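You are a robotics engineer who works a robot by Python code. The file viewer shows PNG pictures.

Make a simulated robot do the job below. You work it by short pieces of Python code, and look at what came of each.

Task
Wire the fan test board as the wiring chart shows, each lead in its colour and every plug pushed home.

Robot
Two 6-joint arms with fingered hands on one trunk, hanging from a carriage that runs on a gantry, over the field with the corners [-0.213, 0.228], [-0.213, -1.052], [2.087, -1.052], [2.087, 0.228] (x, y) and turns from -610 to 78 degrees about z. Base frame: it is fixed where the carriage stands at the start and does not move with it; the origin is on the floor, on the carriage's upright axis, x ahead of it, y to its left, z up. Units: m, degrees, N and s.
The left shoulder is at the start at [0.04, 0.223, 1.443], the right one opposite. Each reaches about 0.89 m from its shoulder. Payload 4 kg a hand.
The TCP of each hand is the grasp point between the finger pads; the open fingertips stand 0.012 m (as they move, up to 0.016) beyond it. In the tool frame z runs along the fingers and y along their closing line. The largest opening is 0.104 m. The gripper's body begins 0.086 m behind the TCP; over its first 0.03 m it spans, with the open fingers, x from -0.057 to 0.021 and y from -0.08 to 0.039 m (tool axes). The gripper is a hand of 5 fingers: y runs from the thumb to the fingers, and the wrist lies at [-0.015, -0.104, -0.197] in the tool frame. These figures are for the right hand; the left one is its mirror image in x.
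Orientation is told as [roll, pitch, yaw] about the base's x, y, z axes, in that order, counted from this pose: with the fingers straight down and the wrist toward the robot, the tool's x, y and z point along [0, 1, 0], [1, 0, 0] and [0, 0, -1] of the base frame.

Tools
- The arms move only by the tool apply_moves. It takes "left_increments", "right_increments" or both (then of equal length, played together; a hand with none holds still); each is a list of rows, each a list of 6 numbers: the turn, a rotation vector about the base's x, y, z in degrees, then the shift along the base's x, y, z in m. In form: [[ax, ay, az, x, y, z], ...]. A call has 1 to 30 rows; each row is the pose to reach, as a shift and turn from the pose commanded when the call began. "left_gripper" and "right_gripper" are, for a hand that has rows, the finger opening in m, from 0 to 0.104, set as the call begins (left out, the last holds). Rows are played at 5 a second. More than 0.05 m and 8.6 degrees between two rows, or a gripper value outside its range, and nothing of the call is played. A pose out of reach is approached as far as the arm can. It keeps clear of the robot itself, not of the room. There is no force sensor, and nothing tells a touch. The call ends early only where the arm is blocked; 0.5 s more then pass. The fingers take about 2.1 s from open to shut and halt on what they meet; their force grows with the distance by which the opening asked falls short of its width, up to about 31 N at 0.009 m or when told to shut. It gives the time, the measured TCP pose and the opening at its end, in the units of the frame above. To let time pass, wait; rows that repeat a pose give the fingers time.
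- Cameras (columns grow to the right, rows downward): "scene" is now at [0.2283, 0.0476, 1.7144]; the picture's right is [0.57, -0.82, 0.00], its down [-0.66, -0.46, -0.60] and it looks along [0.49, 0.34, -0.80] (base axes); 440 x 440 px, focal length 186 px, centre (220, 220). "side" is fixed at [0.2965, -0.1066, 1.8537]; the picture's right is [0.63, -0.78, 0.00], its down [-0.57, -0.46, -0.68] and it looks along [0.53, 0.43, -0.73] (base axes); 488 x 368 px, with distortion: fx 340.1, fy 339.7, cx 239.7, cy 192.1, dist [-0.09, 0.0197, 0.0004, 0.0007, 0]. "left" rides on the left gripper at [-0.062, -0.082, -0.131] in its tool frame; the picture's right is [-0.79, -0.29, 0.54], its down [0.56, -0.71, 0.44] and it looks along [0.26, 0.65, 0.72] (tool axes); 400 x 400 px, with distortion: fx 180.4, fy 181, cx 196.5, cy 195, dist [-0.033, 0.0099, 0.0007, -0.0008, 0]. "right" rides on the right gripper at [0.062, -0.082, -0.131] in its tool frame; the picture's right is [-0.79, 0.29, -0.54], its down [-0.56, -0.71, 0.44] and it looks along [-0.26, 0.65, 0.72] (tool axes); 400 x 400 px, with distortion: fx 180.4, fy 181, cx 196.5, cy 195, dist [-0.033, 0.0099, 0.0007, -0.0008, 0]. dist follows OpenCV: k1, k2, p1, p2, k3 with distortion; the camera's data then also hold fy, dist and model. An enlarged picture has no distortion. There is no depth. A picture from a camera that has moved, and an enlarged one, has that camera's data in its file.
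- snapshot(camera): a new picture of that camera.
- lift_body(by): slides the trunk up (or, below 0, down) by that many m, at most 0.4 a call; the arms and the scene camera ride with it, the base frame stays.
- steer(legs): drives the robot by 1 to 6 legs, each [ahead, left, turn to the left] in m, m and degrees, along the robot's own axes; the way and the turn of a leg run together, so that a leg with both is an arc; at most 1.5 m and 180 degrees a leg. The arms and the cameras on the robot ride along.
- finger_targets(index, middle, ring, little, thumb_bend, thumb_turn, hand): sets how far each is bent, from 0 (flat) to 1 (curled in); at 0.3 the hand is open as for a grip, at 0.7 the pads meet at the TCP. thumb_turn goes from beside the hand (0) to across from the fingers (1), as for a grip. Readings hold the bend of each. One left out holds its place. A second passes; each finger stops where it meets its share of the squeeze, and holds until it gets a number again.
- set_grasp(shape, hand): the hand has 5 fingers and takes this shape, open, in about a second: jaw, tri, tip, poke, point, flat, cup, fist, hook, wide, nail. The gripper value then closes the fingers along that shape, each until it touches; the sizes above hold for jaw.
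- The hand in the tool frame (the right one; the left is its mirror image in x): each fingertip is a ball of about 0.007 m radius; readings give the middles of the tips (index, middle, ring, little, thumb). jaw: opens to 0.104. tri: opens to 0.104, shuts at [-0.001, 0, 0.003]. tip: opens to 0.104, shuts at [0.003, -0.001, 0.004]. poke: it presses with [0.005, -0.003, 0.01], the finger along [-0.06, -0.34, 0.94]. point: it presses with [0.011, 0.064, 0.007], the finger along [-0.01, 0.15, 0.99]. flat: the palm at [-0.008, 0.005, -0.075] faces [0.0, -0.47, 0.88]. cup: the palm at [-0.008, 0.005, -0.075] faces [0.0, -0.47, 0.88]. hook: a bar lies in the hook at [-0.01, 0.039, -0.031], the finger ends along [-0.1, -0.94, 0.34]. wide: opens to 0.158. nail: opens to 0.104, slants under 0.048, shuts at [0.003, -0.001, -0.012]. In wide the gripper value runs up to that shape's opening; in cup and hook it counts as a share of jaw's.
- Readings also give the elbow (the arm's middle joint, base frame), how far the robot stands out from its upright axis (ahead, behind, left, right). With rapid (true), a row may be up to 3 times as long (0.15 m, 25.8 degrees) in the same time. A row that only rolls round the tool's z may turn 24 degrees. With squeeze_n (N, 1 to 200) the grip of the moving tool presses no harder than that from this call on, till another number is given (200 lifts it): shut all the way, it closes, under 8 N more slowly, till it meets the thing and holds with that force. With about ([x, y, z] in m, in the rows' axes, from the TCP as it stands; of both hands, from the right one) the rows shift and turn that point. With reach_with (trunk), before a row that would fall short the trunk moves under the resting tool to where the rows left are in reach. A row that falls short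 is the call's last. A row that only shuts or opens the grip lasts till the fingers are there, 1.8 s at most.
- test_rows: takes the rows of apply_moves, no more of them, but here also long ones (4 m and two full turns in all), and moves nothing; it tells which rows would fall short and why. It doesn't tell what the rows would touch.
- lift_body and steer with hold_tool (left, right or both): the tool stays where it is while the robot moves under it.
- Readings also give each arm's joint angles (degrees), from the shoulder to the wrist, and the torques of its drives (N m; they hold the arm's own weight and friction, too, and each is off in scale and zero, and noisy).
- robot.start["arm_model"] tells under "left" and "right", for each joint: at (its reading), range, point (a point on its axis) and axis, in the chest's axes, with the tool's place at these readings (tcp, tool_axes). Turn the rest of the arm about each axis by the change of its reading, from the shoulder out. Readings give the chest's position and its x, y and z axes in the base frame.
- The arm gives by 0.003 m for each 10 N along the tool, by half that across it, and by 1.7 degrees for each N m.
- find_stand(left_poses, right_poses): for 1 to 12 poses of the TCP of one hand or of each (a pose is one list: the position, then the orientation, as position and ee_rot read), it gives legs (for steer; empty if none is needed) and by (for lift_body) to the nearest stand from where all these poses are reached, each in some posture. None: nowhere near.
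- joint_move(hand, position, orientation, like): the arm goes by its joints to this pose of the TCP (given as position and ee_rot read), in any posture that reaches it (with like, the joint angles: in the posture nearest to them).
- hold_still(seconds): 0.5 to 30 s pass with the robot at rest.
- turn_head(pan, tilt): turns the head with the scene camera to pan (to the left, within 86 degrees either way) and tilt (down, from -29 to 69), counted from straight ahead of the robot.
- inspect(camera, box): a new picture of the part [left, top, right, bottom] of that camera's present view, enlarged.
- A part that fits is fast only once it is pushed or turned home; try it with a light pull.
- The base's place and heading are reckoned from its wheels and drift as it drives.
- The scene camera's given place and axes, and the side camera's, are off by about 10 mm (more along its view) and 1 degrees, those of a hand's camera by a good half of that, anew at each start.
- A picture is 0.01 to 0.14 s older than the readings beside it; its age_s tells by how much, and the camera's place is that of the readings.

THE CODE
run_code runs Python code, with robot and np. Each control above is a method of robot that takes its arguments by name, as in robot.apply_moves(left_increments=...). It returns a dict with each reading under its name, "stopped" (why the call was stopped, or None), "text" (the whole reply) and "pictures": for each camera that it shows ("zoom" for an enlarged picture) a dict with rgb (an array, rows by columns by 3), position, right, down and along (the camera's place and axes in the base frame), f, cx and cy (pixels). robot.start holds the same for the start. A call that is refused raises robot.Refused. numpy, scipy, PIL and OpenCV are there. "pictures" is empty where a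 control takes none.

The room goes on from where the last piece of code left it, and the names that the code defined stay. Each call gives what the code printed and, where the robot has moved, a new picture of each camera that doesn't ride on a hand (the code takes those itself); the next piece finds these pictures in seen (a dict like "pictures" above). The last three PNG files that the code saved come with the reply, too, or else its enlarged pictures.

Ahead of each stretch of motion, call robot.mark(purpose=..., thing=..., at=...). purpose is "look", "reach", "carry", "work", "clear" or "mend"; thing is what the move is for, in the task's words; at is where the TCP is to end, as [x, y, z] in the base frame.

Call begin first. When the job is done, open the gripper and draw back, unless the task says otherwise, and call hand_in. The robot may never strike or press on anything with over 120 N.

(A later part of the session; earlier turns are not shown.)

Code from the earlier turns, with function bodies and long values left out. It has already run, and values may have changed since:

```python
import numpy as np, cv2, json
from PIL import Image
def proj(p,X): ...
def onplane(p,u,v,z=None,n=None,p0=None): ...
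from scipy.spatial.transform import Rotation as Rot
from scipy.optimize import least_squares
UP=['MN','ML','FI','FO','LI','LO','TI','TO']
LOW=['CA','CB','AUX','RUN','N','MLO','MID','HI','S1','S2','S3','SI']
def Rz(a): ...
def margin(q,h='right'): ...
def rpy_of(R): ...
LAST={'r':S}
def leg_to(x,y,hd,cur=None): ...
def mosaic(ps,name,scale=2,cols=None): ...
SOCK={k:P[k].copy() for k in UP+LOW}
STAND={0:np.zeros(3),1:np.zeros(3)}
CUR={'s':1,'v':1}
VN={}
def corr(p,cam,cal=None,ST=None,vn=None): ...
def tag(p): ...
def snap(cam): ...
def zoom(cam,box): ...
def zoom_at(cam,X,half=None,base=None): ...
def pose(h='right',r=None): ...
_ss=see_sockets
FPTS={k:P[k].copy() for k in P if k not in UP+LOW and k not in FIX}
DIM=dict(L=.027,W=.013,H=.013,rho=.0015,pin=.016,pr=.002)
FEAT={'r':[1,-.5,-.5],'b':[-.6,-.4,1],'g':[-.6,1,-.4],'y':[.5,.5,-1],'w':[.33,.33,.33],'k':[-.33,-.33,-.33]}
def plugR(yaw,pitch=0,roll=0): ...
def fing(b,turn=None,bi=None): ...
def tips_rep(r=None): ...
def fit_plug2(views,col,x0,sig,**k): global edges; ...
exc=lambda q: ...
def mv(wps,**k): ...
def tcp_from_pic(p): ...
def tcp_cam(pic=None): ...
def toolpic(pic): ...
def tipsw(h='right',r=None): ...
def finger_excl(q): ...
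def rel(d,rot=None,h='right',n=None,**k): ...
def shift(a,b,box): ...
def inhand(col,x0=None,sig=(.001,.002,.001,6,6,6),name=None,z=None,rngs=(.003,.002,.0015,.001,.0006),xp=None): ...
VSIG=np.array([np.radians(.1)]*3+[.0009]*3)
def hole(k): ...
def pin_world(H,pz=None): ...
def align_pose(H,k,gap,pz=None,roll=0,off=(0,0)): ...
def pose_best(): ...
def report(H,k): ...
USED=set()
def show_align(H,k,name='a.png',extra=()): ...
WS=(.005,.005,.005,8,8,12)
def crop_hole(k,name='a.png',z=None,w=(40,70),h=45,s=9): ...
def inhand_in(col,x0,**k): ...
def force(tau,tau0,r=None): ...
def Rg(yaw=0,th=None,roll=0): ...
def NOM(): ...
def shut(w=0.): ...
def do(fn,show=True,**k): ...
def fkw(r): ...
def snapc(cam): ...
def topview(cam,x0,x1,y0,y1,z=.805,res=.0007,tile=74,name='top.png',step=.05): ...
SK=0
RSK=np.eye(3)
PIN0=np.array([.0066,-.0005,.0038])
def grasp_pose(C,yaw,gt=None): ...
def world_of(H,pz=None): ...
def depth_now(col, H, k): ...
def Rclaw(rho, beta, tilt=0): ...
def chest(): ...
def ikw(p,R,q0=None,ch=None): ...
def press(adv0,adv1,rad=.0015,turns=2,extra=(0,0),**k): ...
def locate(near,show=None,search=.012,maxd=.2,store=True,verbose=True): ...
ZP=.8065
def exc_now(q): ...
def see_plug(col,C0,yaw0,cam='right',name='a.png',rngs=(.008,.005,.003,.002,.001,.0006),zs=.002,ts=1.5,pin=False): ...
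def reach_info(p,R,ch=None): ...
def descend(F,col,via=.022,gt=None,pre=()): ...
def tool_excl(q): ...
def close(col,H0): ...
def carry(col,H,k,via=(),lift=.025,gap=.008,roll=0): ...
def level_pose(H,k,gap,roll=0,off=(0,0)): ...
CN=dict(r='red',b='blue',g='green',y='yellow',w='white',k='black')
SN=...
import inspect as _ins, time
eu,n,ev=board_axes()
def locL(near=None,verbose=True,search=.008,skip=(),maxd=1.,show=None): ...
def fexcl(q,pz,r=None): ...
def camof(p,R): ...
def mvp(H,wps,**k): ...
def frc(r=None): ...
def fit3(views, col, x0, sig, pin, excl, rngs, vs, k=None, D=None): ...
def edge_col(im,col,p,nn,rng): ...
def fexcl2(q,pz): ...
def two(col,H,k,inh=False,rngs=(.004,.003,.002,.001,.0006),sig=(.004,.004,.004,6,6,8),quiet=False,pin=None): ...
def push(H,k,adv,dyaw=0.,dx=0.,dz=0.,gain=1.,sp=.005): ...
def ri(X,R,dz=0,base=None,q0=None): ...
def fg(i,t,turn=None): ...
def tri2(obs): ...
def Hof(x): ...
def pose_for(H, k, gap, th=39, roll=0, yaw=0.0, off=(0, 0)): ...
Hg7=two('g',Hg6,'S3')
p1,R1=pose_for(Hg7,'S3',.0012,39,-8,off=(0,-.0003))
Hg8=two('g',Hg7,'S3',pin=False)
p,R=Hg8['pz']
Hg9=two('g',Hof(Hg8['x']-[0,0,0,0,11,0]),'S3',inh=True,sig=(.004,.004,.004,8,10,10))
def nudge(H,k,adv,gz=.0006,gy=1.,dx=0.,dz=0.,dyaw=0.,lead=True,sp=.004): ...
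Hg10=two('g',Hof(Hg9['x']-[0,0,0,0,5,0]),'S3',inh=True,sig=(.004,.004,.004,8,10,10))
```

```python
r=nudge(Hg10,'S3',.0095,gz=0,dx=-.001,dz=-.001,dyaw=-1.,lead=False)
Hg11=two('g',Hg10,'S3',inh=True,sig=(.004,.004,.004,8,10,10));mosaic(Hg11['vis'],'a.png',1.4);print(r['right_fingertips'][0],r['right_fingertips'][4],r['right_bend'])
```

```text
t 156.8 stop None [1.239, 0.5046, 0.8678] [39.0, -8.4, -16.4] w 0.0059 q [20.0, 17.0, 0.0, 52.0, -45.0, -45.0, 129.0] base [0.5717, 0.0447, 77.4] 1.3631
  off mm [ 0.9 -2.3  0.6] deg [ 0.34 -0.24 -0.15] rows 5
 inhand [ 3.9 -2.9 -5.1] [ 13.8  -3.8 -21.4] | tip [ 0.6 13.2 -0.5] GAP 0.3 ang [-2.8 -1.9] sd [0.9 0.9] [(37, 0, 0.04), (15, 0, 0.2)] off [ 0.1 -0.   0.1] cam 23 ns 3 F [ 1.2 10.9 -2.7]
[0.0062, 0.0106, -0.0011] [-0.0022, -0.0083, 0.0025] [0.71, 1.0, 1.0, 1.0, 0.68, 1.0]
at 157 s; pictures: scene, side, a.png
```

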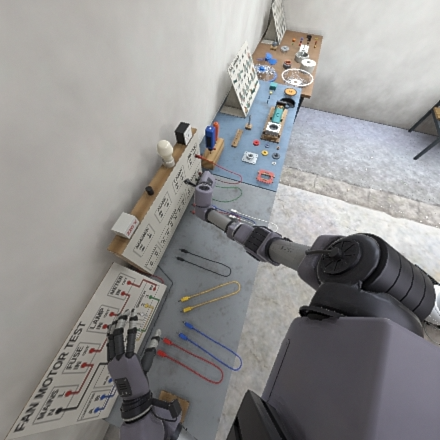

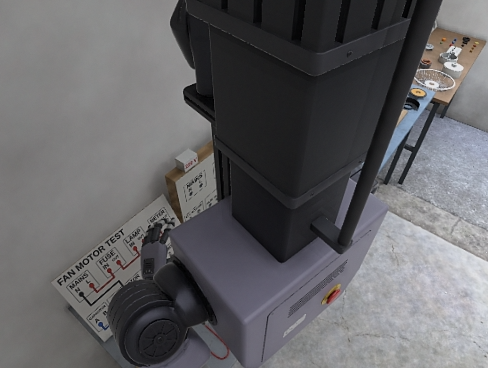

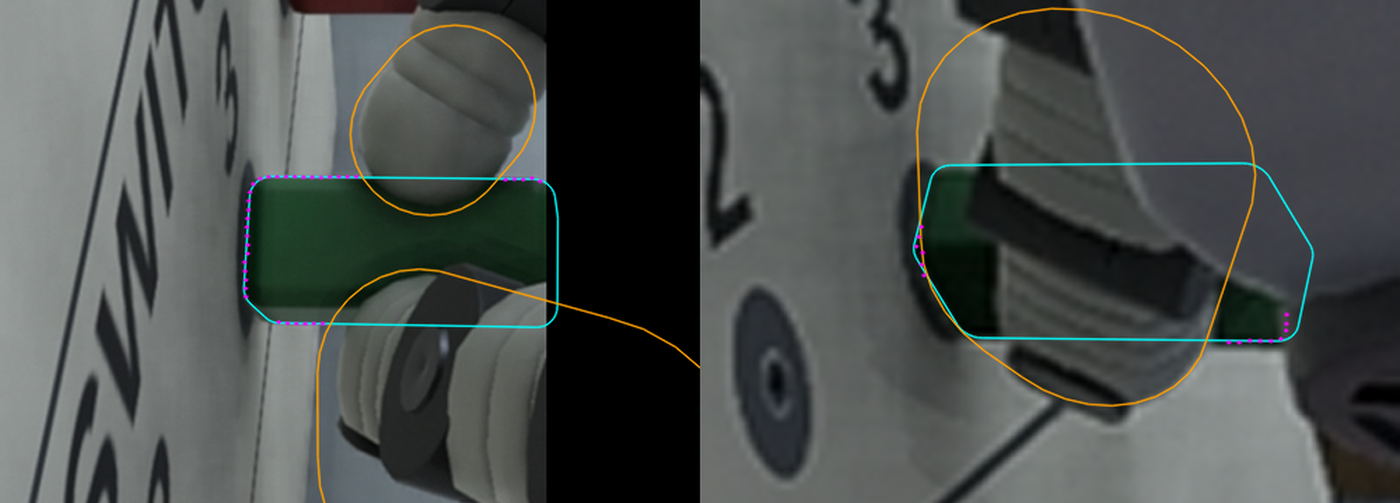

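```python
def pull(col,H,k,back=.0095,dyaw=1.):
    p,R=H['pz'];robot.mark(purpose='work',thing='%s lead, light pull on the plug in %s'%(CN[col],SN[k]),at=(p-n*.004).round(3).tolist())
    Rr=Rz(dyaw);r=mvp(H,[(hole(k)+Rr@(p-hole(k))-n*back+ev*.0008,Rr@R,.006)])
    return two(col,Hof(H['x']+[0,.002,0,-1,0,0]),k,inh=True,sig=(.004,.004,.004,8,10,10))
Hg12=pull('g',Hg11,'S3');mosaic(Hg12['vis'],'a.png',1.4)
```

```text
t 158.1 stop None [1.2363, 0.5012, 0.8683] [39.0, -8.1, -15.3] w 0.0059 q [18.0, 17.0, 0.0, 54.0, -44.0, -44.0, 128.0] base [0.5717, 0.0448, 77.4] 1.3623
  off mm [-2.8  5.6 -1.1] deg [0.09 0.2  0.06] rows 4
 inhand [ 4.2 -0.7 -6.2] [ 12.4  -4.1 -21.1] | tip [ 0.6 13.4 -0.5] GAP 0.1 ang [-3.  -1.7] sd [0.8 0.8] [(42, 0, 0.04), (23, 0, 0.08)] off [ 0.1 -0.   0.1] cam 28 ns 3 F [-2.  -1.4  2.9]
at 158 s; pictures: scene, side, a.png
```

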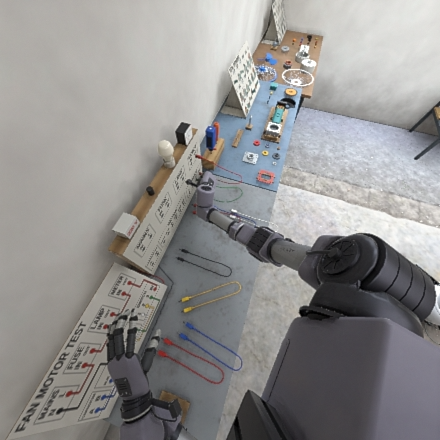

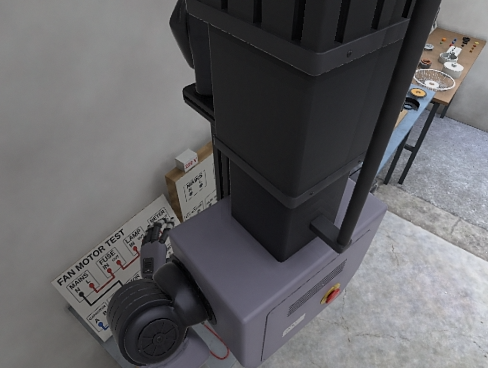

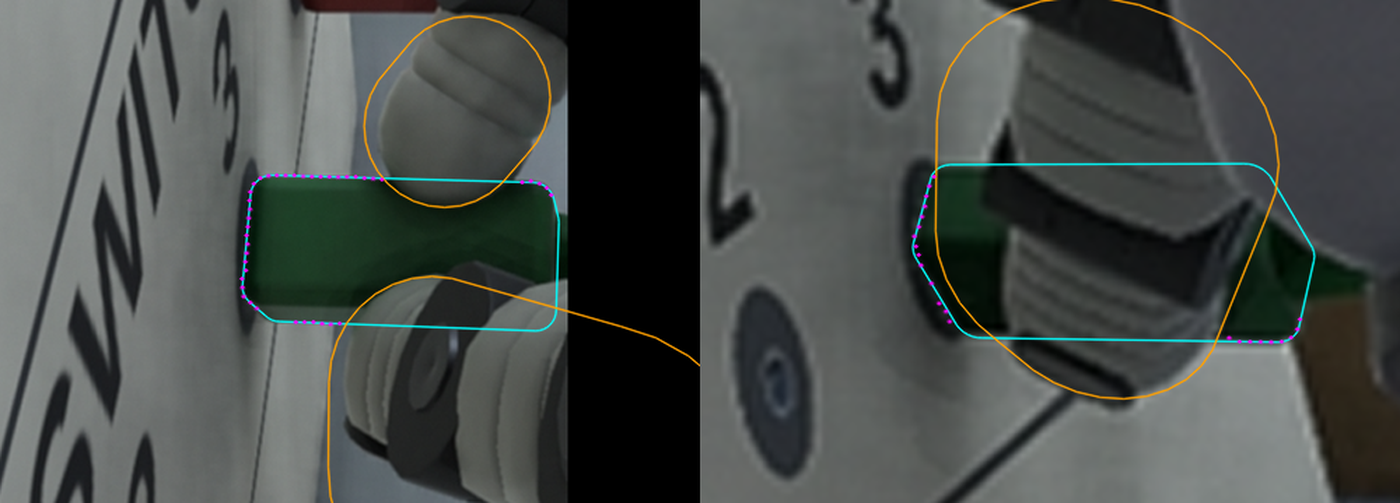

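```python
r=mvp(Hg12,[(Hg12['pz'][0]-n*.0025+eu*.0005,Hg12['pz'][1],.003)])
Hg13=two('g',Hg12,'S3',inh=True,sig=(.004,.004,.004,8,10,10))
print(SK,RSK.round(3));TH=36
RSK=Rz(13);print(rpy_of(Rg(0)), Rg(0)@np.array([.005,.021,0]))
RSK=Rz(-13);print(rpy_of(Rg(0)), Rg(0)@np.array([.005,.021,0]))
```

```text
t 158.9 stop None [1.2369, 0.5011, 0.8686] [39.0, -8.1, -15.0] w 0.006 q [18.0, 17.0, 0.0, 54.0, -43.0, -44.0, 128.0] base [0.5717, 0.0447, 77.4] 1.3623
  off mm [-1.5  0.4 -0.8] deg [-0.22 -0.08  0.22] rows 3
 inhand [ 3.9  0.1 -6.4] [ 11.8  -4.7 -20.1] | tip [ 0.8 13.1 -0.6] GAP 0.4 ang [-3.5 -2.3] sd [0.8 0.7] [(44, 0, 0.04), (29, 0, 0.05)] off [ 0.1 -0.1  0.1] cam 29 ns 3 F [-0.2 -3.5  2.6]
0 [[1. 0. 0.]
 [0. 1. 0.]
 [0. 0. 1.]]
[35.29548969 -7.59806486 10.57959277] [0.01933702 0.00776318 0.00564028]
[ 35.29548969   7.59806486 -10.57959277] [2.15865266e-02 1.19635963e-04 8.69206149e-05]
at 159 s; pictures: scene, side, 1141_zoom.png, 1142_zoom.png, 1143_zoom.png
```

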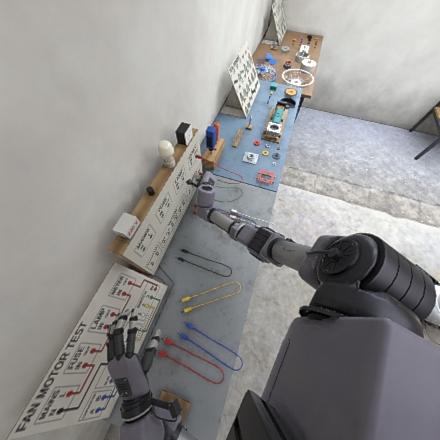

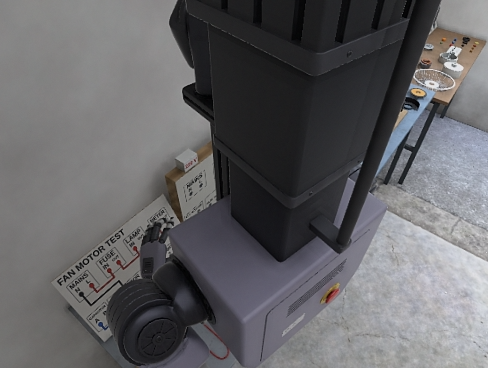

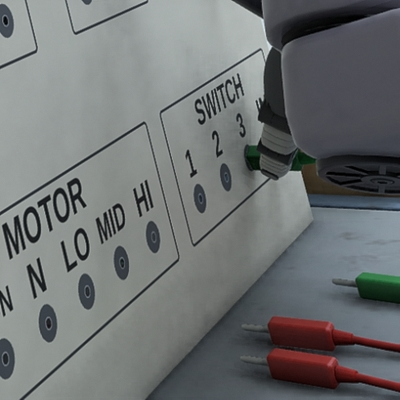

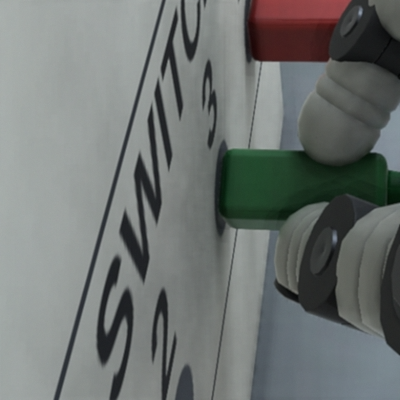

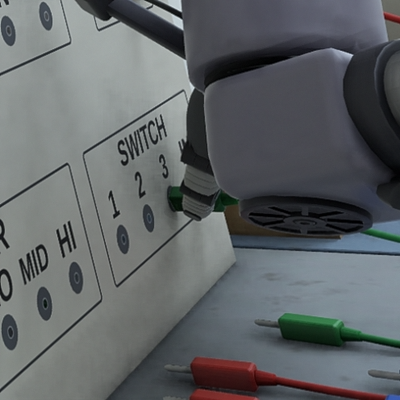

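```python
USED.add('S3')
def mg(X,R,bx,by,cz,hd=77.4):
    best=-99
    for q_ in([0,20,85,-30,-55,110],[-25,40,110,-20,-50,130]):
        q,e=ikw(np.array(X,float),R,q0=np.array(q_,float),ch=(np.array([bx,by,cz]),hd))
        if e<.001: return round(margin(q))
    return -1
PO={'r3':([1.089,.465,.81],0),'b3':([1.112,.39,.81],0),'w2':([1.165,.285,.81],0),'g1':([1.21,.45,.81],0),'pk.92':([.925,.43,.81],0),'pk.78':([.78,.42,.81],5),'y2':([.704,.35,.81],37),'S2':([1.2,.505,.868],-3),'MLO':([1.006,.505,.868],-3),'N':([.966,.505,.868],-3),'TI':([1.22,.505,1.0],-3),'FO':([.99,.505,1.0],-3),'CB':([.824,.505,.868],-3)}
print(list(PO))
for bx,by,cz in[(.57,.045,1.36),(.5,.045,1.36),(.45,.045,1.36),(.45,.045,1.31),(.45,0,1.31),(.45,.09,1.36),(.40,.045,1.31),(.40,0,1.31),(.35,.045,1.31)]:
    print(bx,by,cz,[mg(X,Rg(y),bx,by,cz) for X,y in PO.values()],'high',[mg(X,Rg(0),bx,by,1.56) for X in([1.1,.42,1.29],[.93,.47,1.29],[.78,.46,1.29],[.72,.36,1.29])])
Image.new('RGB',(8,8)).save('a.png')
```

```text
['r3', 'b3', 'w2', 'g1', 'pk.92', 'pk.78', 'y2', 'S2', 'MLO', 'N', 'TI', 'FO', 'CB']
0.57 0.045 1.36 [31, 38, 39, 38, 10, -1, -1, 41, 18, 13, 40, 13, -1] high [13, -1, -1, -1]
0.5 0.045 1.36 [39, 42, 33, 30, 20, 0, -1, 37, 28, 22, 48, 26, 2] high [22, 16, -1, -1]
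0.45 0.045 1.36 [38, 37, 27, 10, 27, 7, 4, 19, 34, 29, 45, 32, 9] high [30, 15, -1, -1]
0.45 0.045 1.31 [46, 46, 34, 33, 27, 4, -1, 36, 35, 29, 47, 24, 7] high [30, 15, -1, -1]
0.45 0 1.31 [42, 46, 38, 16, 25, 4, -1, 16, 32, 27, 38, 28, 8] high [27, 19, -1, -1]
0.45 0.09 1.36 [39, 36, 23, 24, 29, 7, 5, 36, 36, 31, 52, 30, 9] high [-1, 12, -1, -1]
0.4 0.045 1.31 [42, 41, 29, -2, 35, 13, 13, 11, 41, 36, 35, 27, 15] high [38, 16, 2, -1]
0.4 0 1.31 [37, 41, 33, -1, 32, 12, 11, -1, 37, 33, 12, 31, 15] high [33, 20, 4, -1]
0.35 0.045 1.31 [36, 35, 25, -1, 42, 22, 25, -1, 46, 42, -1, 32, 23] high [43, 19, 16, -1]
at 159 s; pictures: a.png
```

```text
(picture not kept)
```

```python
OPEN=(.6,.6,1.0)
def grasp_pose(C,yaw,gt=None,T=None,th=None,roll=0,pitch=0):
    # open fingertips straddle the plug; gt: plug centre relative to their middle (across, ahead, below the lower tip)
    gt=(.001,.007,.0040) if gt is None else gt;T=np.array(T if T is not None else LAST['r']['right_fingertips'])[[0,4]]
    Rp=plugR(yaw,pitch,roll);R=Rp@Rg(0,th);L=T@(Rp.T@R).T;m=L.mean(0);c=np.array([m[0]+gt[0],(Rp.T@R@[.004,.003,.003])[1]+gt[1],L[:,2].min()-gt[2]])
    return np.array(C)-Rp@c,R
def release(col,k):
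    robot.mark(purpose='clear',thing='%s lead, plug in %s'%(CN[col],SN[k]),at=(pose()[0]-pose()[1][:,2]*.05).round(3).tolist());USED.add(k);return fg(*OPEN)
def seated(col,k,name=None):
    # gap of a plug that stands in its socket, from the left camera
    base=locL(verbose=False);C=hole(k)-n*DIM['L']/2;zl=zoom_at('left',C,base=base);best=None
    for ro in(0,-22,22,45):
        F=fit3([(zl,'left')],col,np.r_[C,0,0,ro],(.003,.004,.003,1.5,3,30),False,None,(.003,.002,.001,.0006),[.0001],k);F['q']=(F['rr'][0][2] or 9)/max(F['rr'][0][0],1)
        if best is None or F['q']<best['q']: best=F
    F=best;gap=-(F['C']+F['R'][:,1]*DIM['L']/2-hole(k))@n;print(k,'seated gap %.2f'%(gap*1000),F['x'][3:].round(1),F['rr']);return F
release('g','S3')
C=FPTS['p_r4'].copy();C[2]=ZP;pg,Rn=grasp_pose(C,2);pa=pg-Rn[:,2]*.04;p,R=tcp_cam()
robot.mark(purpose='reach',thing='red lead in the pile, right plug',at=pg.round(3).tolist())
r=mv([(p-R[:,2]*.04+[-.003,0,0],R,.02),(np.array([1.16,.45,.895]),Rn,.035),(pa,Rn,.025)])
F=see_plug('r',C,2,name=None)
mosaic([F['vis'][0],snap('right')],'a.png',1.2)
```

```text
t 160.3 [0.61, 1.0, 1.0, 1.0, 0.6, 1.0] [0.0061, 0.0192, 0.003] [0.0004, -0.0208, 0.003]
t 162.5 stop None [1.13, 0.4415, 0.8434] [35.2, 7.7, -8.5] w 0.0268 q [0.0, 16.0, 0.0, 84.0, -19.0, -55.0, 111.0] base [0.5717, 0.0447, 77.4] 1.3623
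  off mm [-0.1 -2.1 -0.9] deg [-0.08  0.11  0.08] rows 9
plug [1.1287 0.48   0.8051] [ 2.6  0.2 -0.4] [(85, 0, 0.009)] sd [0.29 0.29 0.88]
at 162 s; pictures: scene, side, a.png
```

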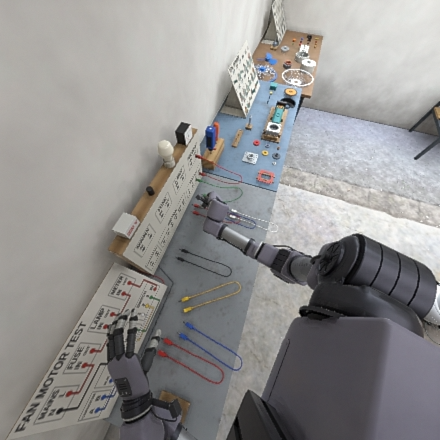

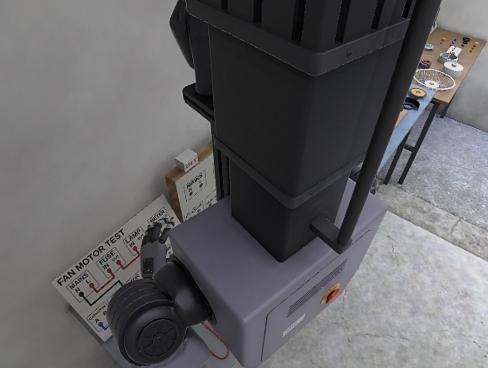

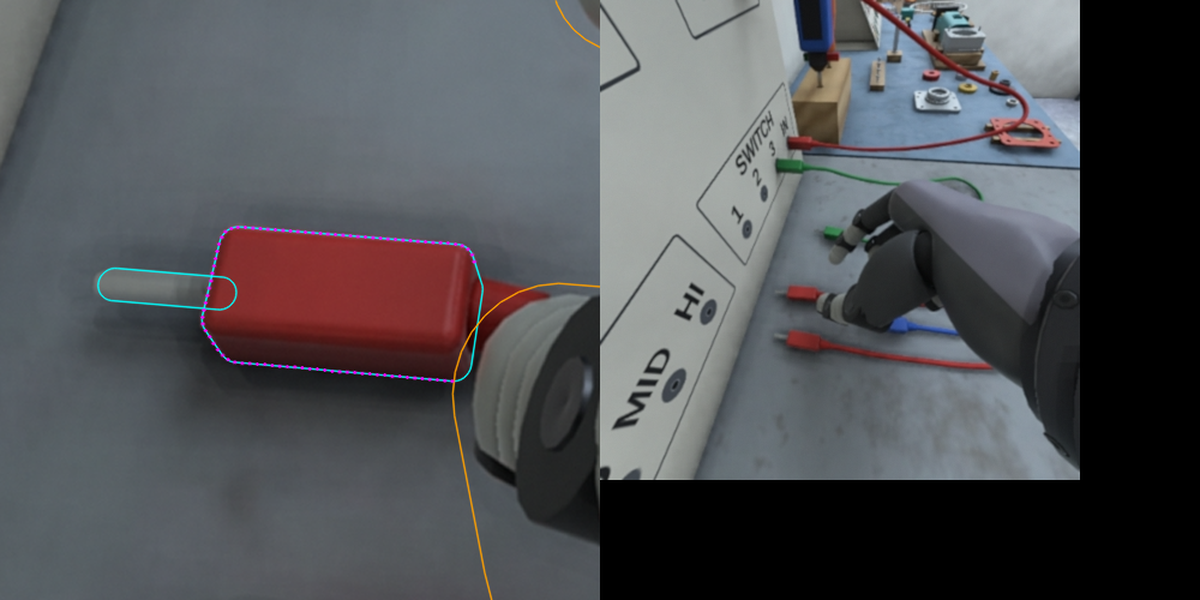

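```python
def pick(col,F,th=None,via=.02,gt=None,close_=(.78,.755,1.0),pitch=0,roll=0):
    pg,Rn=grasp_pose(F['C'],F['x'][3],gt,th=th,pitch=pitch,roll=roll)
    r=mv([(pg-Rn[:,2]*via,Rn,.03),(pg,Rn,.012)])
    p,R=tcp_cam();x0=np.r_[NOM().T@(R.T@(F['C']-p)-PIN0),Rot.from_matrix(NOM().T@R.T@F['R']).as_euler('ZXY',degrees=True)]
    H0=inhand(col,x0=x0,sig=(.004,.004,.002,8,2,2),rngs=(.004,.003,.002,.001,.0006));print('  meant',(x0[:3]*1000).round(1))
    r=fg(*close_);return H0
def held(col,H0,dxs=(0,.004,.008),yaws=(0,),**k):
    z=zoom('right',[142,201,209,268]);best=None
    for dx in dxs:
      for dy in yaws:
        F=fit_plug2([(toolpic(z),'right')],col,H0['x']+[dx,0,0,dy,0,0],WS,pin=True,excl=tool_excl,base=(PIN0,NOM()),rngs=(.004,.003,.002,.001,.0006));F['z']=z
        F['q']=(F['rr'][0][0]+F['rr'][0][1])/(.03+(F['rr'][0][2] or 9))
        if best is None or F['q']>best['q']: best=F
    F=best;print('held',(F['x'][:3]*1000).round(1),F['x'][3:].round(1),F['rr']);return F
H0=pick('r',F,th=26)
robot.mark(purpose='carry',thing='red lead, out of the pile to free bench',at=[.965,.44,.81])
p,R=tcp_cam()
r=mv([(p+[0,-.005,.025],R,.015),(np.array([1.115,.45,1.05]),R,.035)])
print(r['right_bend'],r['right_fingertips'][0],r['right_fingertips'][4])
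Hr=held('r',H0)
sl=snap('left');zs=zoom_at('scene',np.array([1.12,.30,.82]),half=45);zl=zoom_at('left',np.array([1.11,.36,.86]),half=50,base=sl)
mosaic([zs,zl,Hr['vis'][0]],'a.png',1.3)
```

```text
t 163.8 stop None [1.1276, 0.4666, 0.8119] [25.3, 5.4, -9.2] w 0.0268 q [10.0, 11.0, 0.0, 70.0, -23.0, -58.0, 105.0] base [0.5717, 0.0447, 77.4] 1.3623
  off mm [-1.5 -1.1  0.6] deg [-0.16 -0.24 -0.1 ] rows 5
inhand [-0.17  5.13 -5.29] [ 0.  10.6 -0.2] sd [0.25 0.13 0.57] [0.4 0.8 0.9] [(90, 46, 0.018)] tip [-0.18 31.98 -0.26]
  meant [ 0.4  6.7 -5.1]
t 165.0 [0.65, 1.0, 1.0, 1.0, 0.71, 1.0] [0.007, 0.0157, 0.0028] [-0.0002, -0.0018, 0.0021]
t 167.5 stop None [1.115, 0.4496, 1.05] [25.4, 5.4, -9.2] w 0.0044 q [15.0, 18.0, 0.0, 110.0, -13.0, -100.0, 90.0] base [0.5717, 0.0447, 77.4] 1.3623
  off mm [-1.3  0.7  0. ] deg [-0.08  0.02 -0.11] rows 10
[0.65, 1.0, 1.0, 1.0, 0.71, 1.0] [0.007, 0.0157, 0.0028] [-0.0001, -0.0019, 0.0009]
held [ 7.6  3.2 -3.8] [ 6.6 11.  -3.4] [(52, 48, 0.016)]
at 168 s; pictures: scene, side, a.png
```

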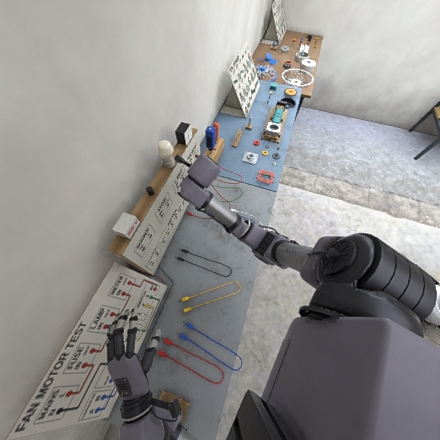

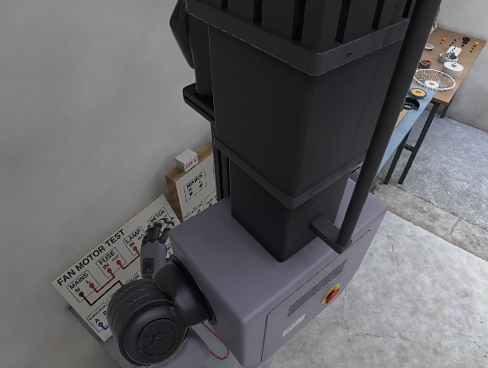

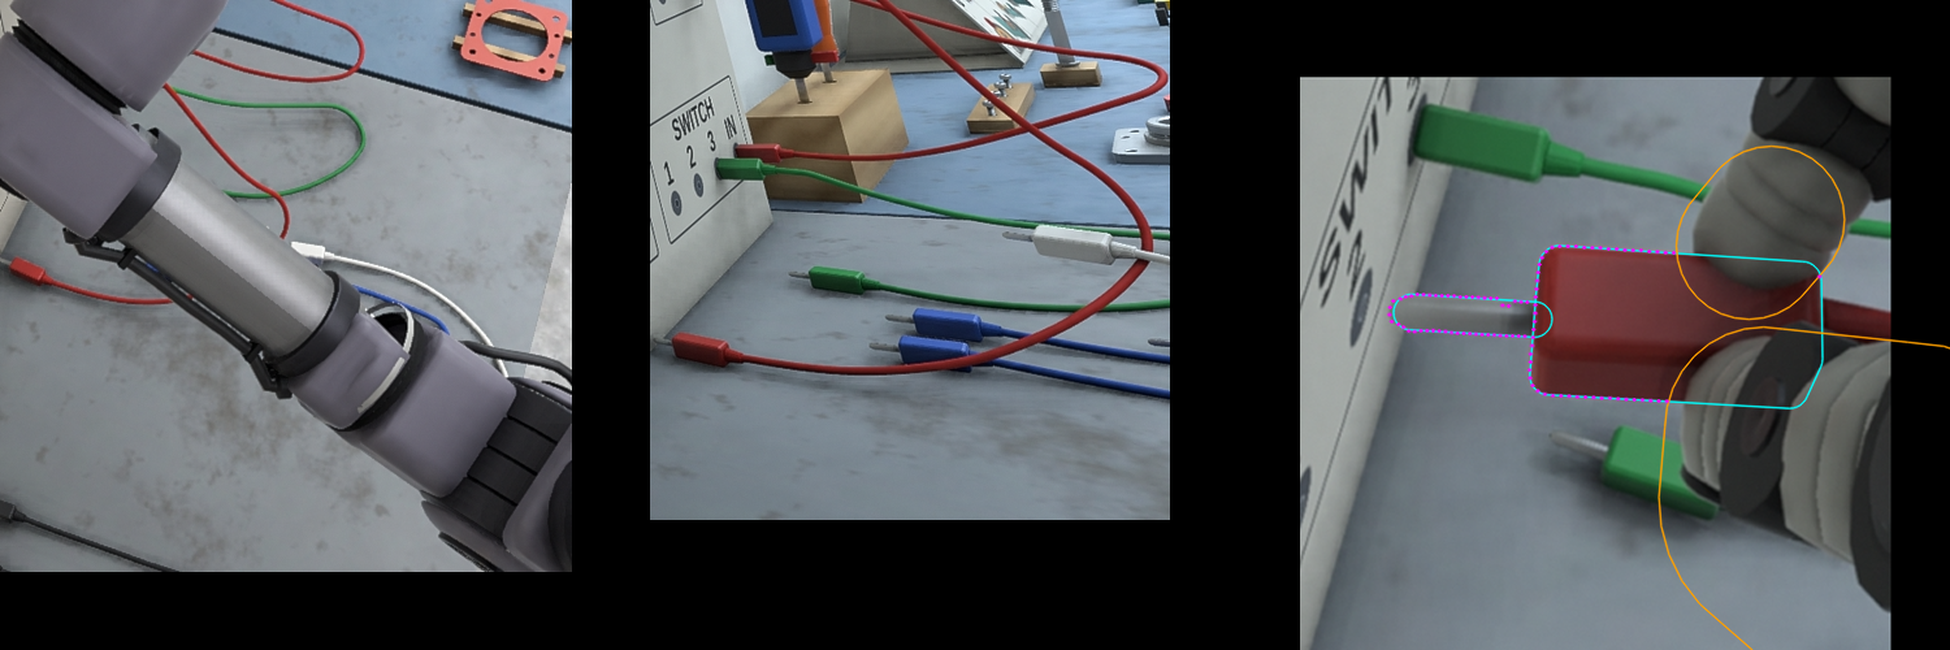

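```python
r=do('lift_body',by=.17)
sl=snap('left');zs=zoom_at('scene',np.array([1.12,.32,.84]),half=45);zl=zoom_at('left',np.array([1.11,.38,.90]),half=55,base=sl)
mosaic([zs,zl,sl],'a.png',1.3)
```

```text
t 170.7 stop None [1.1142, 0.4507, 1.2191] [25.4, 5.4, -9.2] w 0.0044 q [15.0, 18.0, 0.0, 110.0, -13.0, -100.0, 90.0] base [0.5717, 0.0447, 77.4] 1.5304
at 172 s; pictures: scene, side, a.png
```

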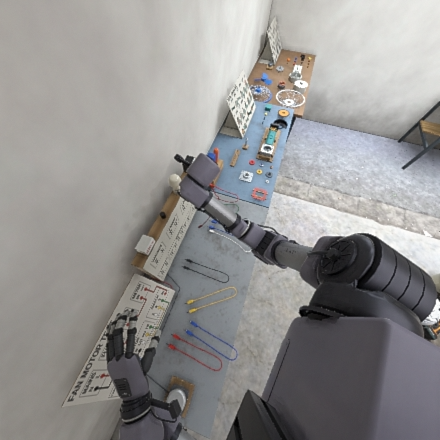

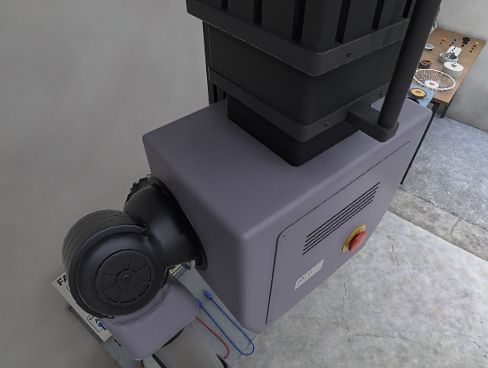

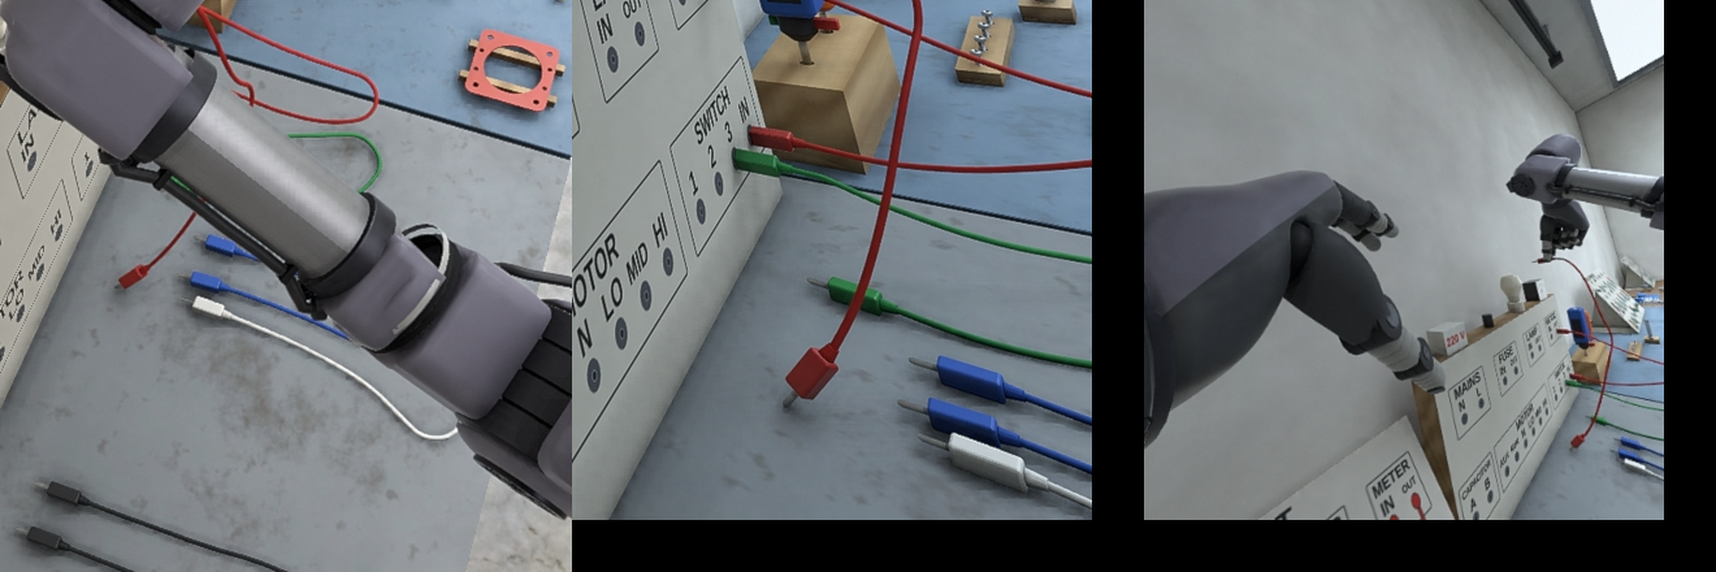

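```python
def restand(near=None,verbose=True,search=.02):
    # after a drive: place of the base from the sockets seen by the left and head cameras
    s=CUR['s'];names=[k for k in UP+LOW if k not in USED];LAST['Lpos']=None
    for it,se in enumerate((search,.006)):
        ob=[]
        for cam in('left','scene'):
            o=_ss(cam,names,se,None,base=snap(cam));ob+=[(d['pic'],cam,SOCK[k],d['disc']) for k,d in o.items() if d['sd']>(.9 if cam=='left' else .86)]
        def f(x):
            ST=dict(STAND);ST[s]=x[:3];vn={('left',CUR['v']):x[3:9],('scene',CUR['v']):x[9:15]}
            return np.r_[np.concatenate([(proj(corr(p,c,ST=ST,vn=vn),X)[0]-uv)/.25 for p,c,X,uv in ob]),(x[:3]-x0[:3])/.01,x[3:9]/VSIG,x[9:15]/VSIG]
        x0=np.r_[STAND[s],np.zeros(12)];q=least_squares(f,x0,x_scale=.001,loss='soft_l1');STAND[s]=q.x[:3];VN[('left',CUR['v'])]=q.x[3:9];VN[('scene',CUR['v'])]=q.x[9:15]
    if verbose: print('stand',s,(STAND[s][:2]*1000).round(1),np.degrees(STAND[s][2]).round(2),'n',sum(o[1]=='left' for o in ob),sum(o[1]=='scene' for o in ob),'cost',round(q.cost,1),(q.x[6:9]*1000).round(1),(q.x[12:15]*1000).round(1))
p,R=tcp_cam()
print(mg([.935,.485,1.28],R,.45,.045,1.53),mg([.93,.41,1.17],R,.45,.045,1.53),mg([.965,.44,.81],R,.45,.045,1.33),mg([.93,.41,.97],R,.45,.045,1.33))
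r=mv([(p+[-.02,.015,.06],R,.025),(p+[-.058,.035,.065],R,.025)])
r=do('steer',legs=[leg_to(.45,.045,77.4)])
restand();print(tcp_cam()[0])
sl=snap('left');zs=zoom_at('scene',np.array([.93,.44,.84]));zl=zoom_at('left',np.array([.93,.44,.86]),half=40,base=sl)
mosaic([zs,zl,sl],'a.png',1.3)
```

```text
7 19 32 19
t 173.9 stop None [1.0572, 0.4841, 1.2843] [25.3, 5.3, -9.2] w 0.0044 q [27.0, 4.0, 0.0, 110.0, -28.0, -108.0, 79.0] base [0.5717, 0.0447, 77.4] 1.5304
  off mm [-0.3 -2.6 -1.2] deg [-0.28 -0.06 -0.08] rows 6
t 175.7 stop None [0.9343, 0.4843, 1.2843] [25.3, 5.3, -9.2] w 0.0044 q [27.0, 4.0, 0.0, 110.0, -28.0, -109.0, 79.0] base [0.4496, 0.0436, 77.4] 1.5302
stand 2 [-0.8  0.3] -0.12 n 17 7 cost 4.2 [ 0.7 -0.1 -0.2] [-0.8  0.  -0.2]
[0.93398255 0.48421873 1.28426038]
at 181 s; pictures: scene, side, a.png
```

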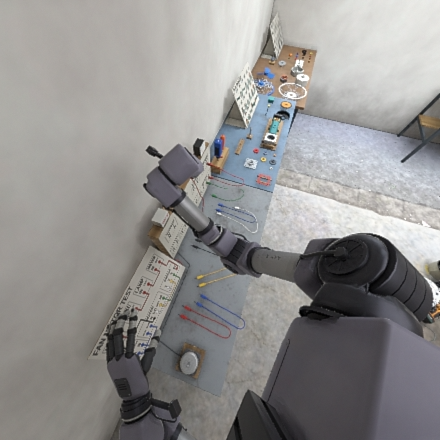

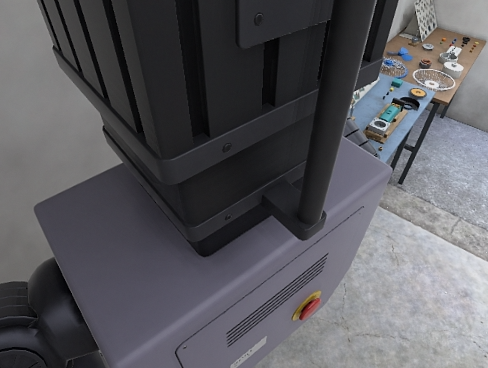

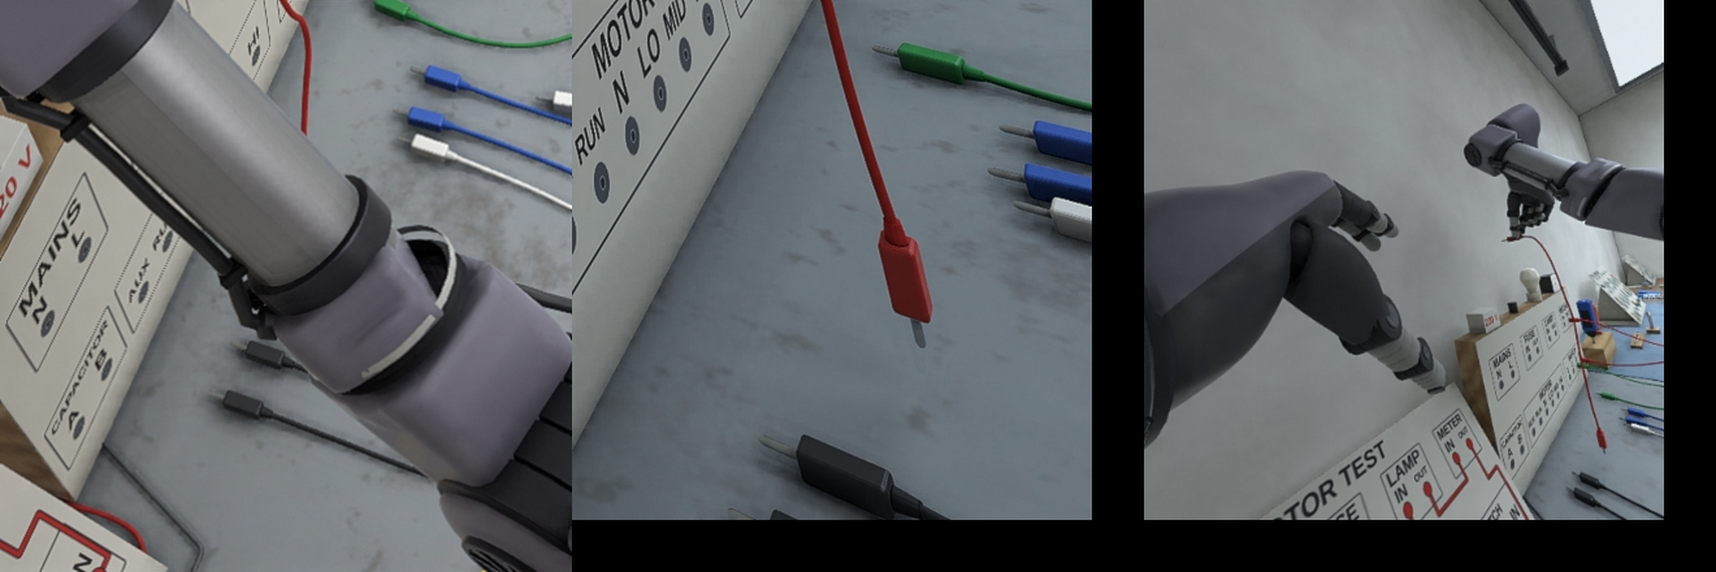

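```python
def blobpos(col,X,cam='left',half=40,base=None):
    z=zoom_at(cam,np.array(X),half=half,base=base);im=np.asarray(z['rgb']).astype(float);Fm=(im@np.array(FEAT[col])>25).astype('uint8');d=cv2.distanceTransform(Fm,cv2.DIST_L2,5);v,u=np.nonzero(d>.75*d.max());j=v>v.max()-45
    return z,u[j].mean(),v[j].mean()
for i in range(6):
    z,u,v=blobpos('r',[.93,.44,.84],base=sl);print(onplane(corr(z,'left'),u,v,.84).round(4),time.time()%100)
Image.new('RGB',(8,8)).save('a.png')
```

```text
[0.9637 0.4276 0.84  ] 16.917713403701782
[0.9639 0.4276 0.84  ] 17.277873039245605
[0.9637 0.4276 0.84  ] 17.55469822883606
[0.9638 0.4276 0.84  ] 18.20626425743103
[0.9638 0.4276 0.84  ] 18.522075176239014
[0.9639 0.4276 0.84  ] 18.79688048362732
at 181 s; pictures: a.png
```

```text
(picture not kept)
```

```python
r=do('hold_still',show=False,seconds=.6)
for i in range(7):
    z,u,v=blobpos('r',[.93,.44,.84],base=sl);print(onplane(corr(z,'left'),u,v,.847).round(4),round(time.time()%100,2))
Image.new('RGB',(8,8)).save('a.png')
```

```text
[0.9511 0.426  0.847 ] 39.76
[0.9512 0.426  0.847 ] 40.12
[0.9512 0.426  0.847 ] 40.38
[0.9511 0.426  0.847 ] 40.63
[0.9512 0.426  0.847 ] 40.88
[0.9511 0.426  0.847 ] 41.13
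[0.9509 0.4259 0.847 ] 41.4
at 182 s; pictures: scene, side, a.png
```

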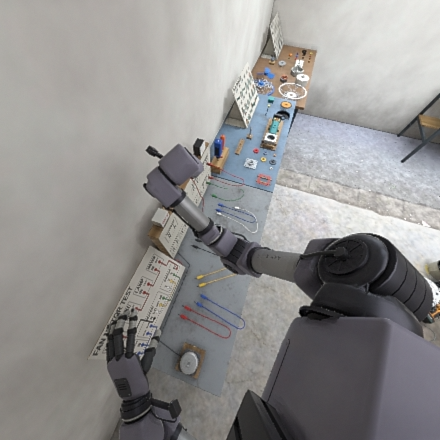

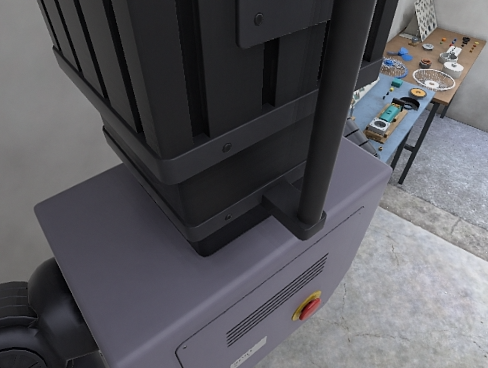

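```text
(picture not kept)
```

```python
Xs=onplane(corr(zl,'left'),264,301.5,.8005);print(Xs)
p,R=tcp_cam();dx=float(np.clip(.928-Xs[0],-.02,.02));print(dx)
pl_=p+[dx,.012,-.012]
print(mg(pl_,R,.45,.045,1.53))
r=mv([(pl_,R,.012),(pl_+[0,-.008,-.025],R,.02),(np.array([pl_[0]+.003,.425,1.20]),R,.03),(np.array([pl_[0]+.012,.41,1.15]),R,.03)])
r=do('lift_body',by=-.20)
sl=snap('left');zl=zoom_at('left',np.array([.93,.41,.85]),half=50,base=sl);Hr=held('r',Hr,dxs=(0,));mosaic([zl,Hr['vis'][0]],'a.png',1.2)
```

```text
[0.95151342 0.43115432 0.8005    ]
-0.02
9
t 184.1 stop None [0.9257, 0.4095, 1.1493] [25.3, 5.3, -9.2] w 0.0044 q [2.0, 6.0, 0.0, 115.0, -25.0, -92.0, 91.0] base [0.4477, 0.044, 77.4] 1.5303
  off mm [-0.4 -1.2 -0.7] deg [-0.11 -0.03 -0.11] rows 10
t 187.2 stop None [0.9264, 0.4097, 0.9515] [25.3, 5.3, -9.2] w 0.0044 q [2.0, 6.0, 0.0, 115.0, -25.0, -92.0, 91.0] base [0.4477, 0.044, 77.4] 1.331
held [ 7.7  3.2 -3.9] [ 7.1 10.6 -3.5] [(52, 48, 0.019)]
at 188 s; pictures: scene, side, a.png
```

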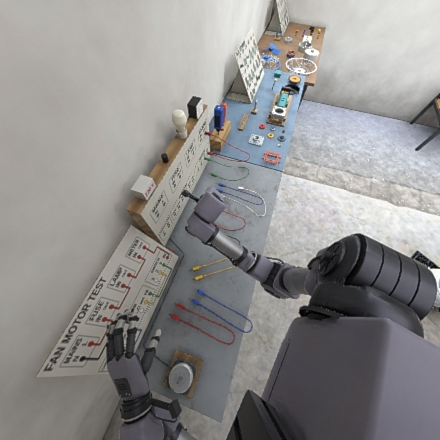

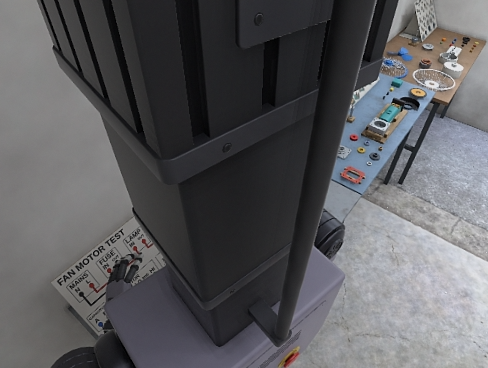

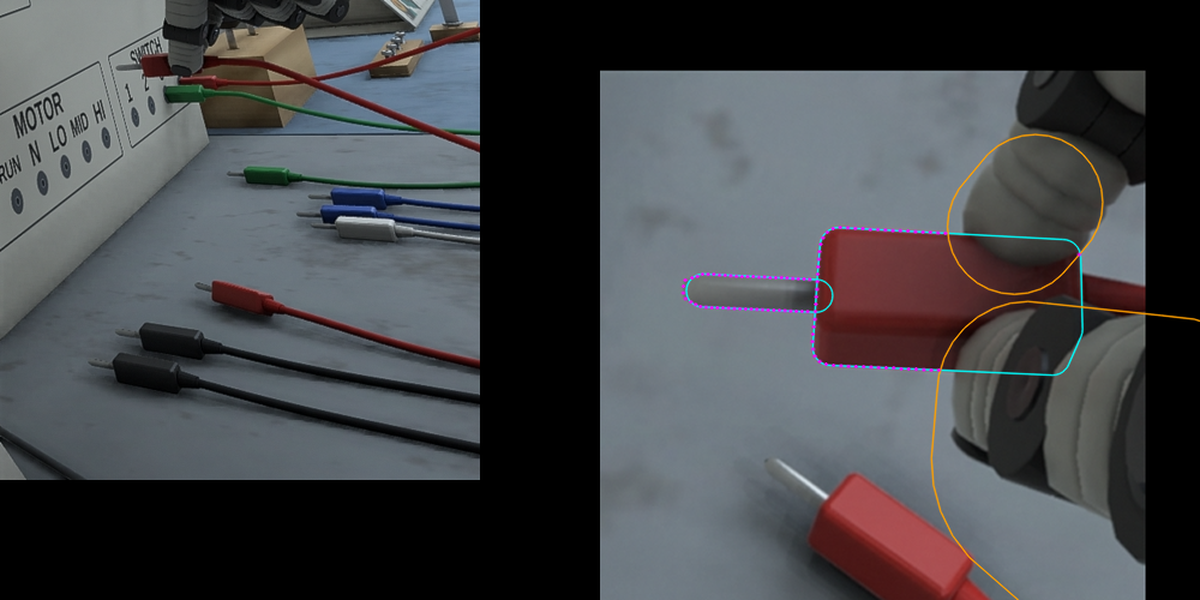

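```python
Fr3=see_plug('r',np.array([.945,.415,ZP]),-25,cam='left',name=None,rngs=(.012,.008,.005,.003,.002,.001,.0006),zs=.0005)
def setdown(col,H,C,yaw,pre=(),hgt=.0035):
    # plug level at its own place; tips as high over the bench as at the pick
    Rn=Rz(yaw)@H['R'].T;e=Rot.from_matrix(Rn@NOM()).as_euler('ZXY',degrees=True)
    pn=np.array([C[0],C[1],.8062])-Rn@H['C'];pn[2]+=hgt*0
    T=np.array(LAST['r']['right_fingertips'])[[0,4]];low=(pn+T@Rn.T)[:,2].min();pn[2]+=max(0,.8105-low);print('tips at',round(low,4),'hand',rpy_of(Rn).round())
    r=mv(list(pre)+[(pn+[0,-.004,.03],Rn,.035),(pn,Rn,.012)]);return r
Xd=np.array([Fr3['C'][0]+.038,.405]);print(Xd)
setdown('r',Hr,Xd,0)
robot.mark(purpose='clear',thing='red lead',at=(pose()[0]+[0,-.02,.05]).round(3).tolist())
fg(*OPEN)
sl=snap('left');zl=zoom_at('left',np.array([.97,.40,.82]),base=sl);mosaic([zl,zoom('right',[130,185,220,275])],'a.png',1.2)
```

```text
plug [0.9557 0.4244 0.8061] [-30.5   0.1   5.7] [(96, 0, 0.53)] sd [1.22 0.39 0.49]
[0.99370001 0.405     ]
tips at 0.8098 hand [ 24.   8. -19.]
t 189.7 stop None [0.9843, 0.3959, 0.8114] [24.0, 7.5, -18.8] w 0.0044 q [-1.0, 12.0, 0.0, 90.0, -22.0, -74.0, 111.0] base [0.4477, 0.044, 77.4] 1.3309
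  off mm [ 0.1 -1.1 -0.9] deg [-0.1  -0.03 -0.03] rows 8
t 191.0 [0.6, 1.0, 1.0, 1.0, 0.6, 1.0] [0.0069, 0.0194, 0.0052] [0.0002, -0.0214, 0.0027]
at 192 s; pictures: scene, side, a.png
```

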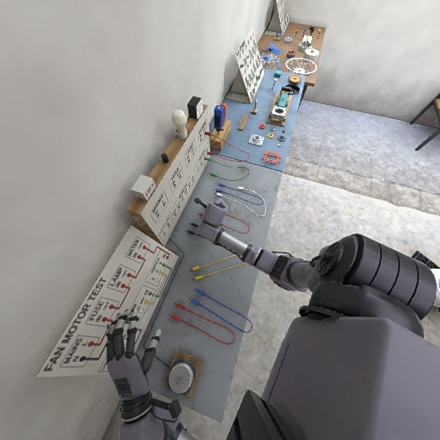

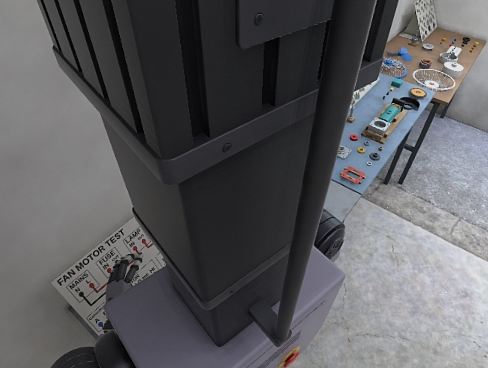

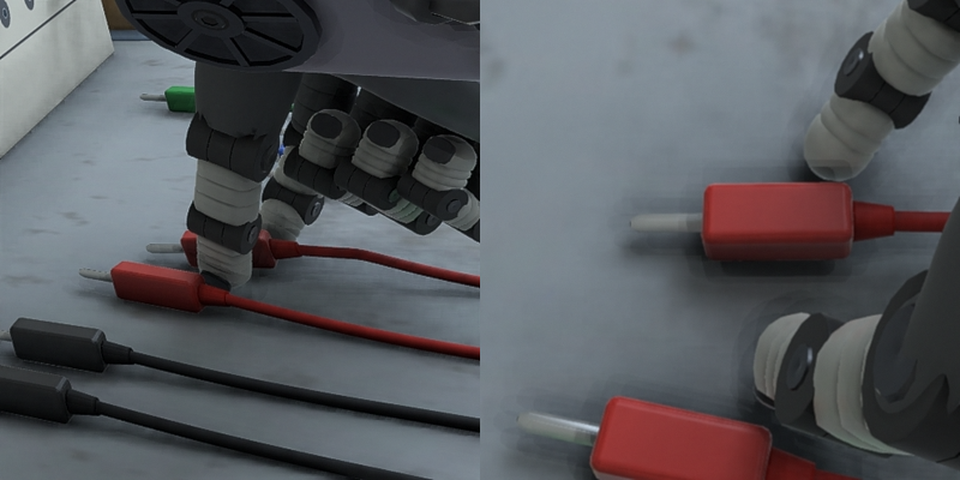

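```python
C=FPTS['p_b4'].copy();C[2]=ZP;pg,Rn=grasp_pose(C,0,th=26);pa=pg-Rn[:,2]*.04;p,R=tcp_cam()
robot.mark(purpose='reach',thing='blue lead in the pile, right plug',at=pg.round(3).tolist())
r=mv([(p-R[:,2]*.04+[.003,0,0],R,.02),(pa+[-.03,0,.015],Rn,.04),(pa,Rn,.025)])
F=see_plug('b',C,0,name=None)
sr=snap('right');Fs=seated('g','S3')
mosaic([F['vis'][0],sr,Fs['vis'][0]],'b.png',1.2)
_=topview('scene',.7,1.35,.04,.53,res=.0007,name='a.png')
```

```text
t 194.0 stop None [1.1512, 0.3665, 0.8478] [25.3, 6.0, -11.8] w 0.0271 q [-0.0, 37.0, 0.0, 81.0, 4.0, -61.0, 105.0] base [0.4477, 0.044, 77.4] 1.3309
  off mm [ 0.4 -2.7 -2.3] deg [-0.05  0.36 -0.18] rows 9
plug [1.1524 0.3944 0.8056] [-1.1  0.4 -0.2] [(87, 0, 0.02)] sd [0.28 0.11 0.8 ]
S3 seated gap 0.34 [ -0.   -0.2 -18.9] [(78, 0, 0.02)]
at 194 s; pictures: scene, side, b.png, a.png
```

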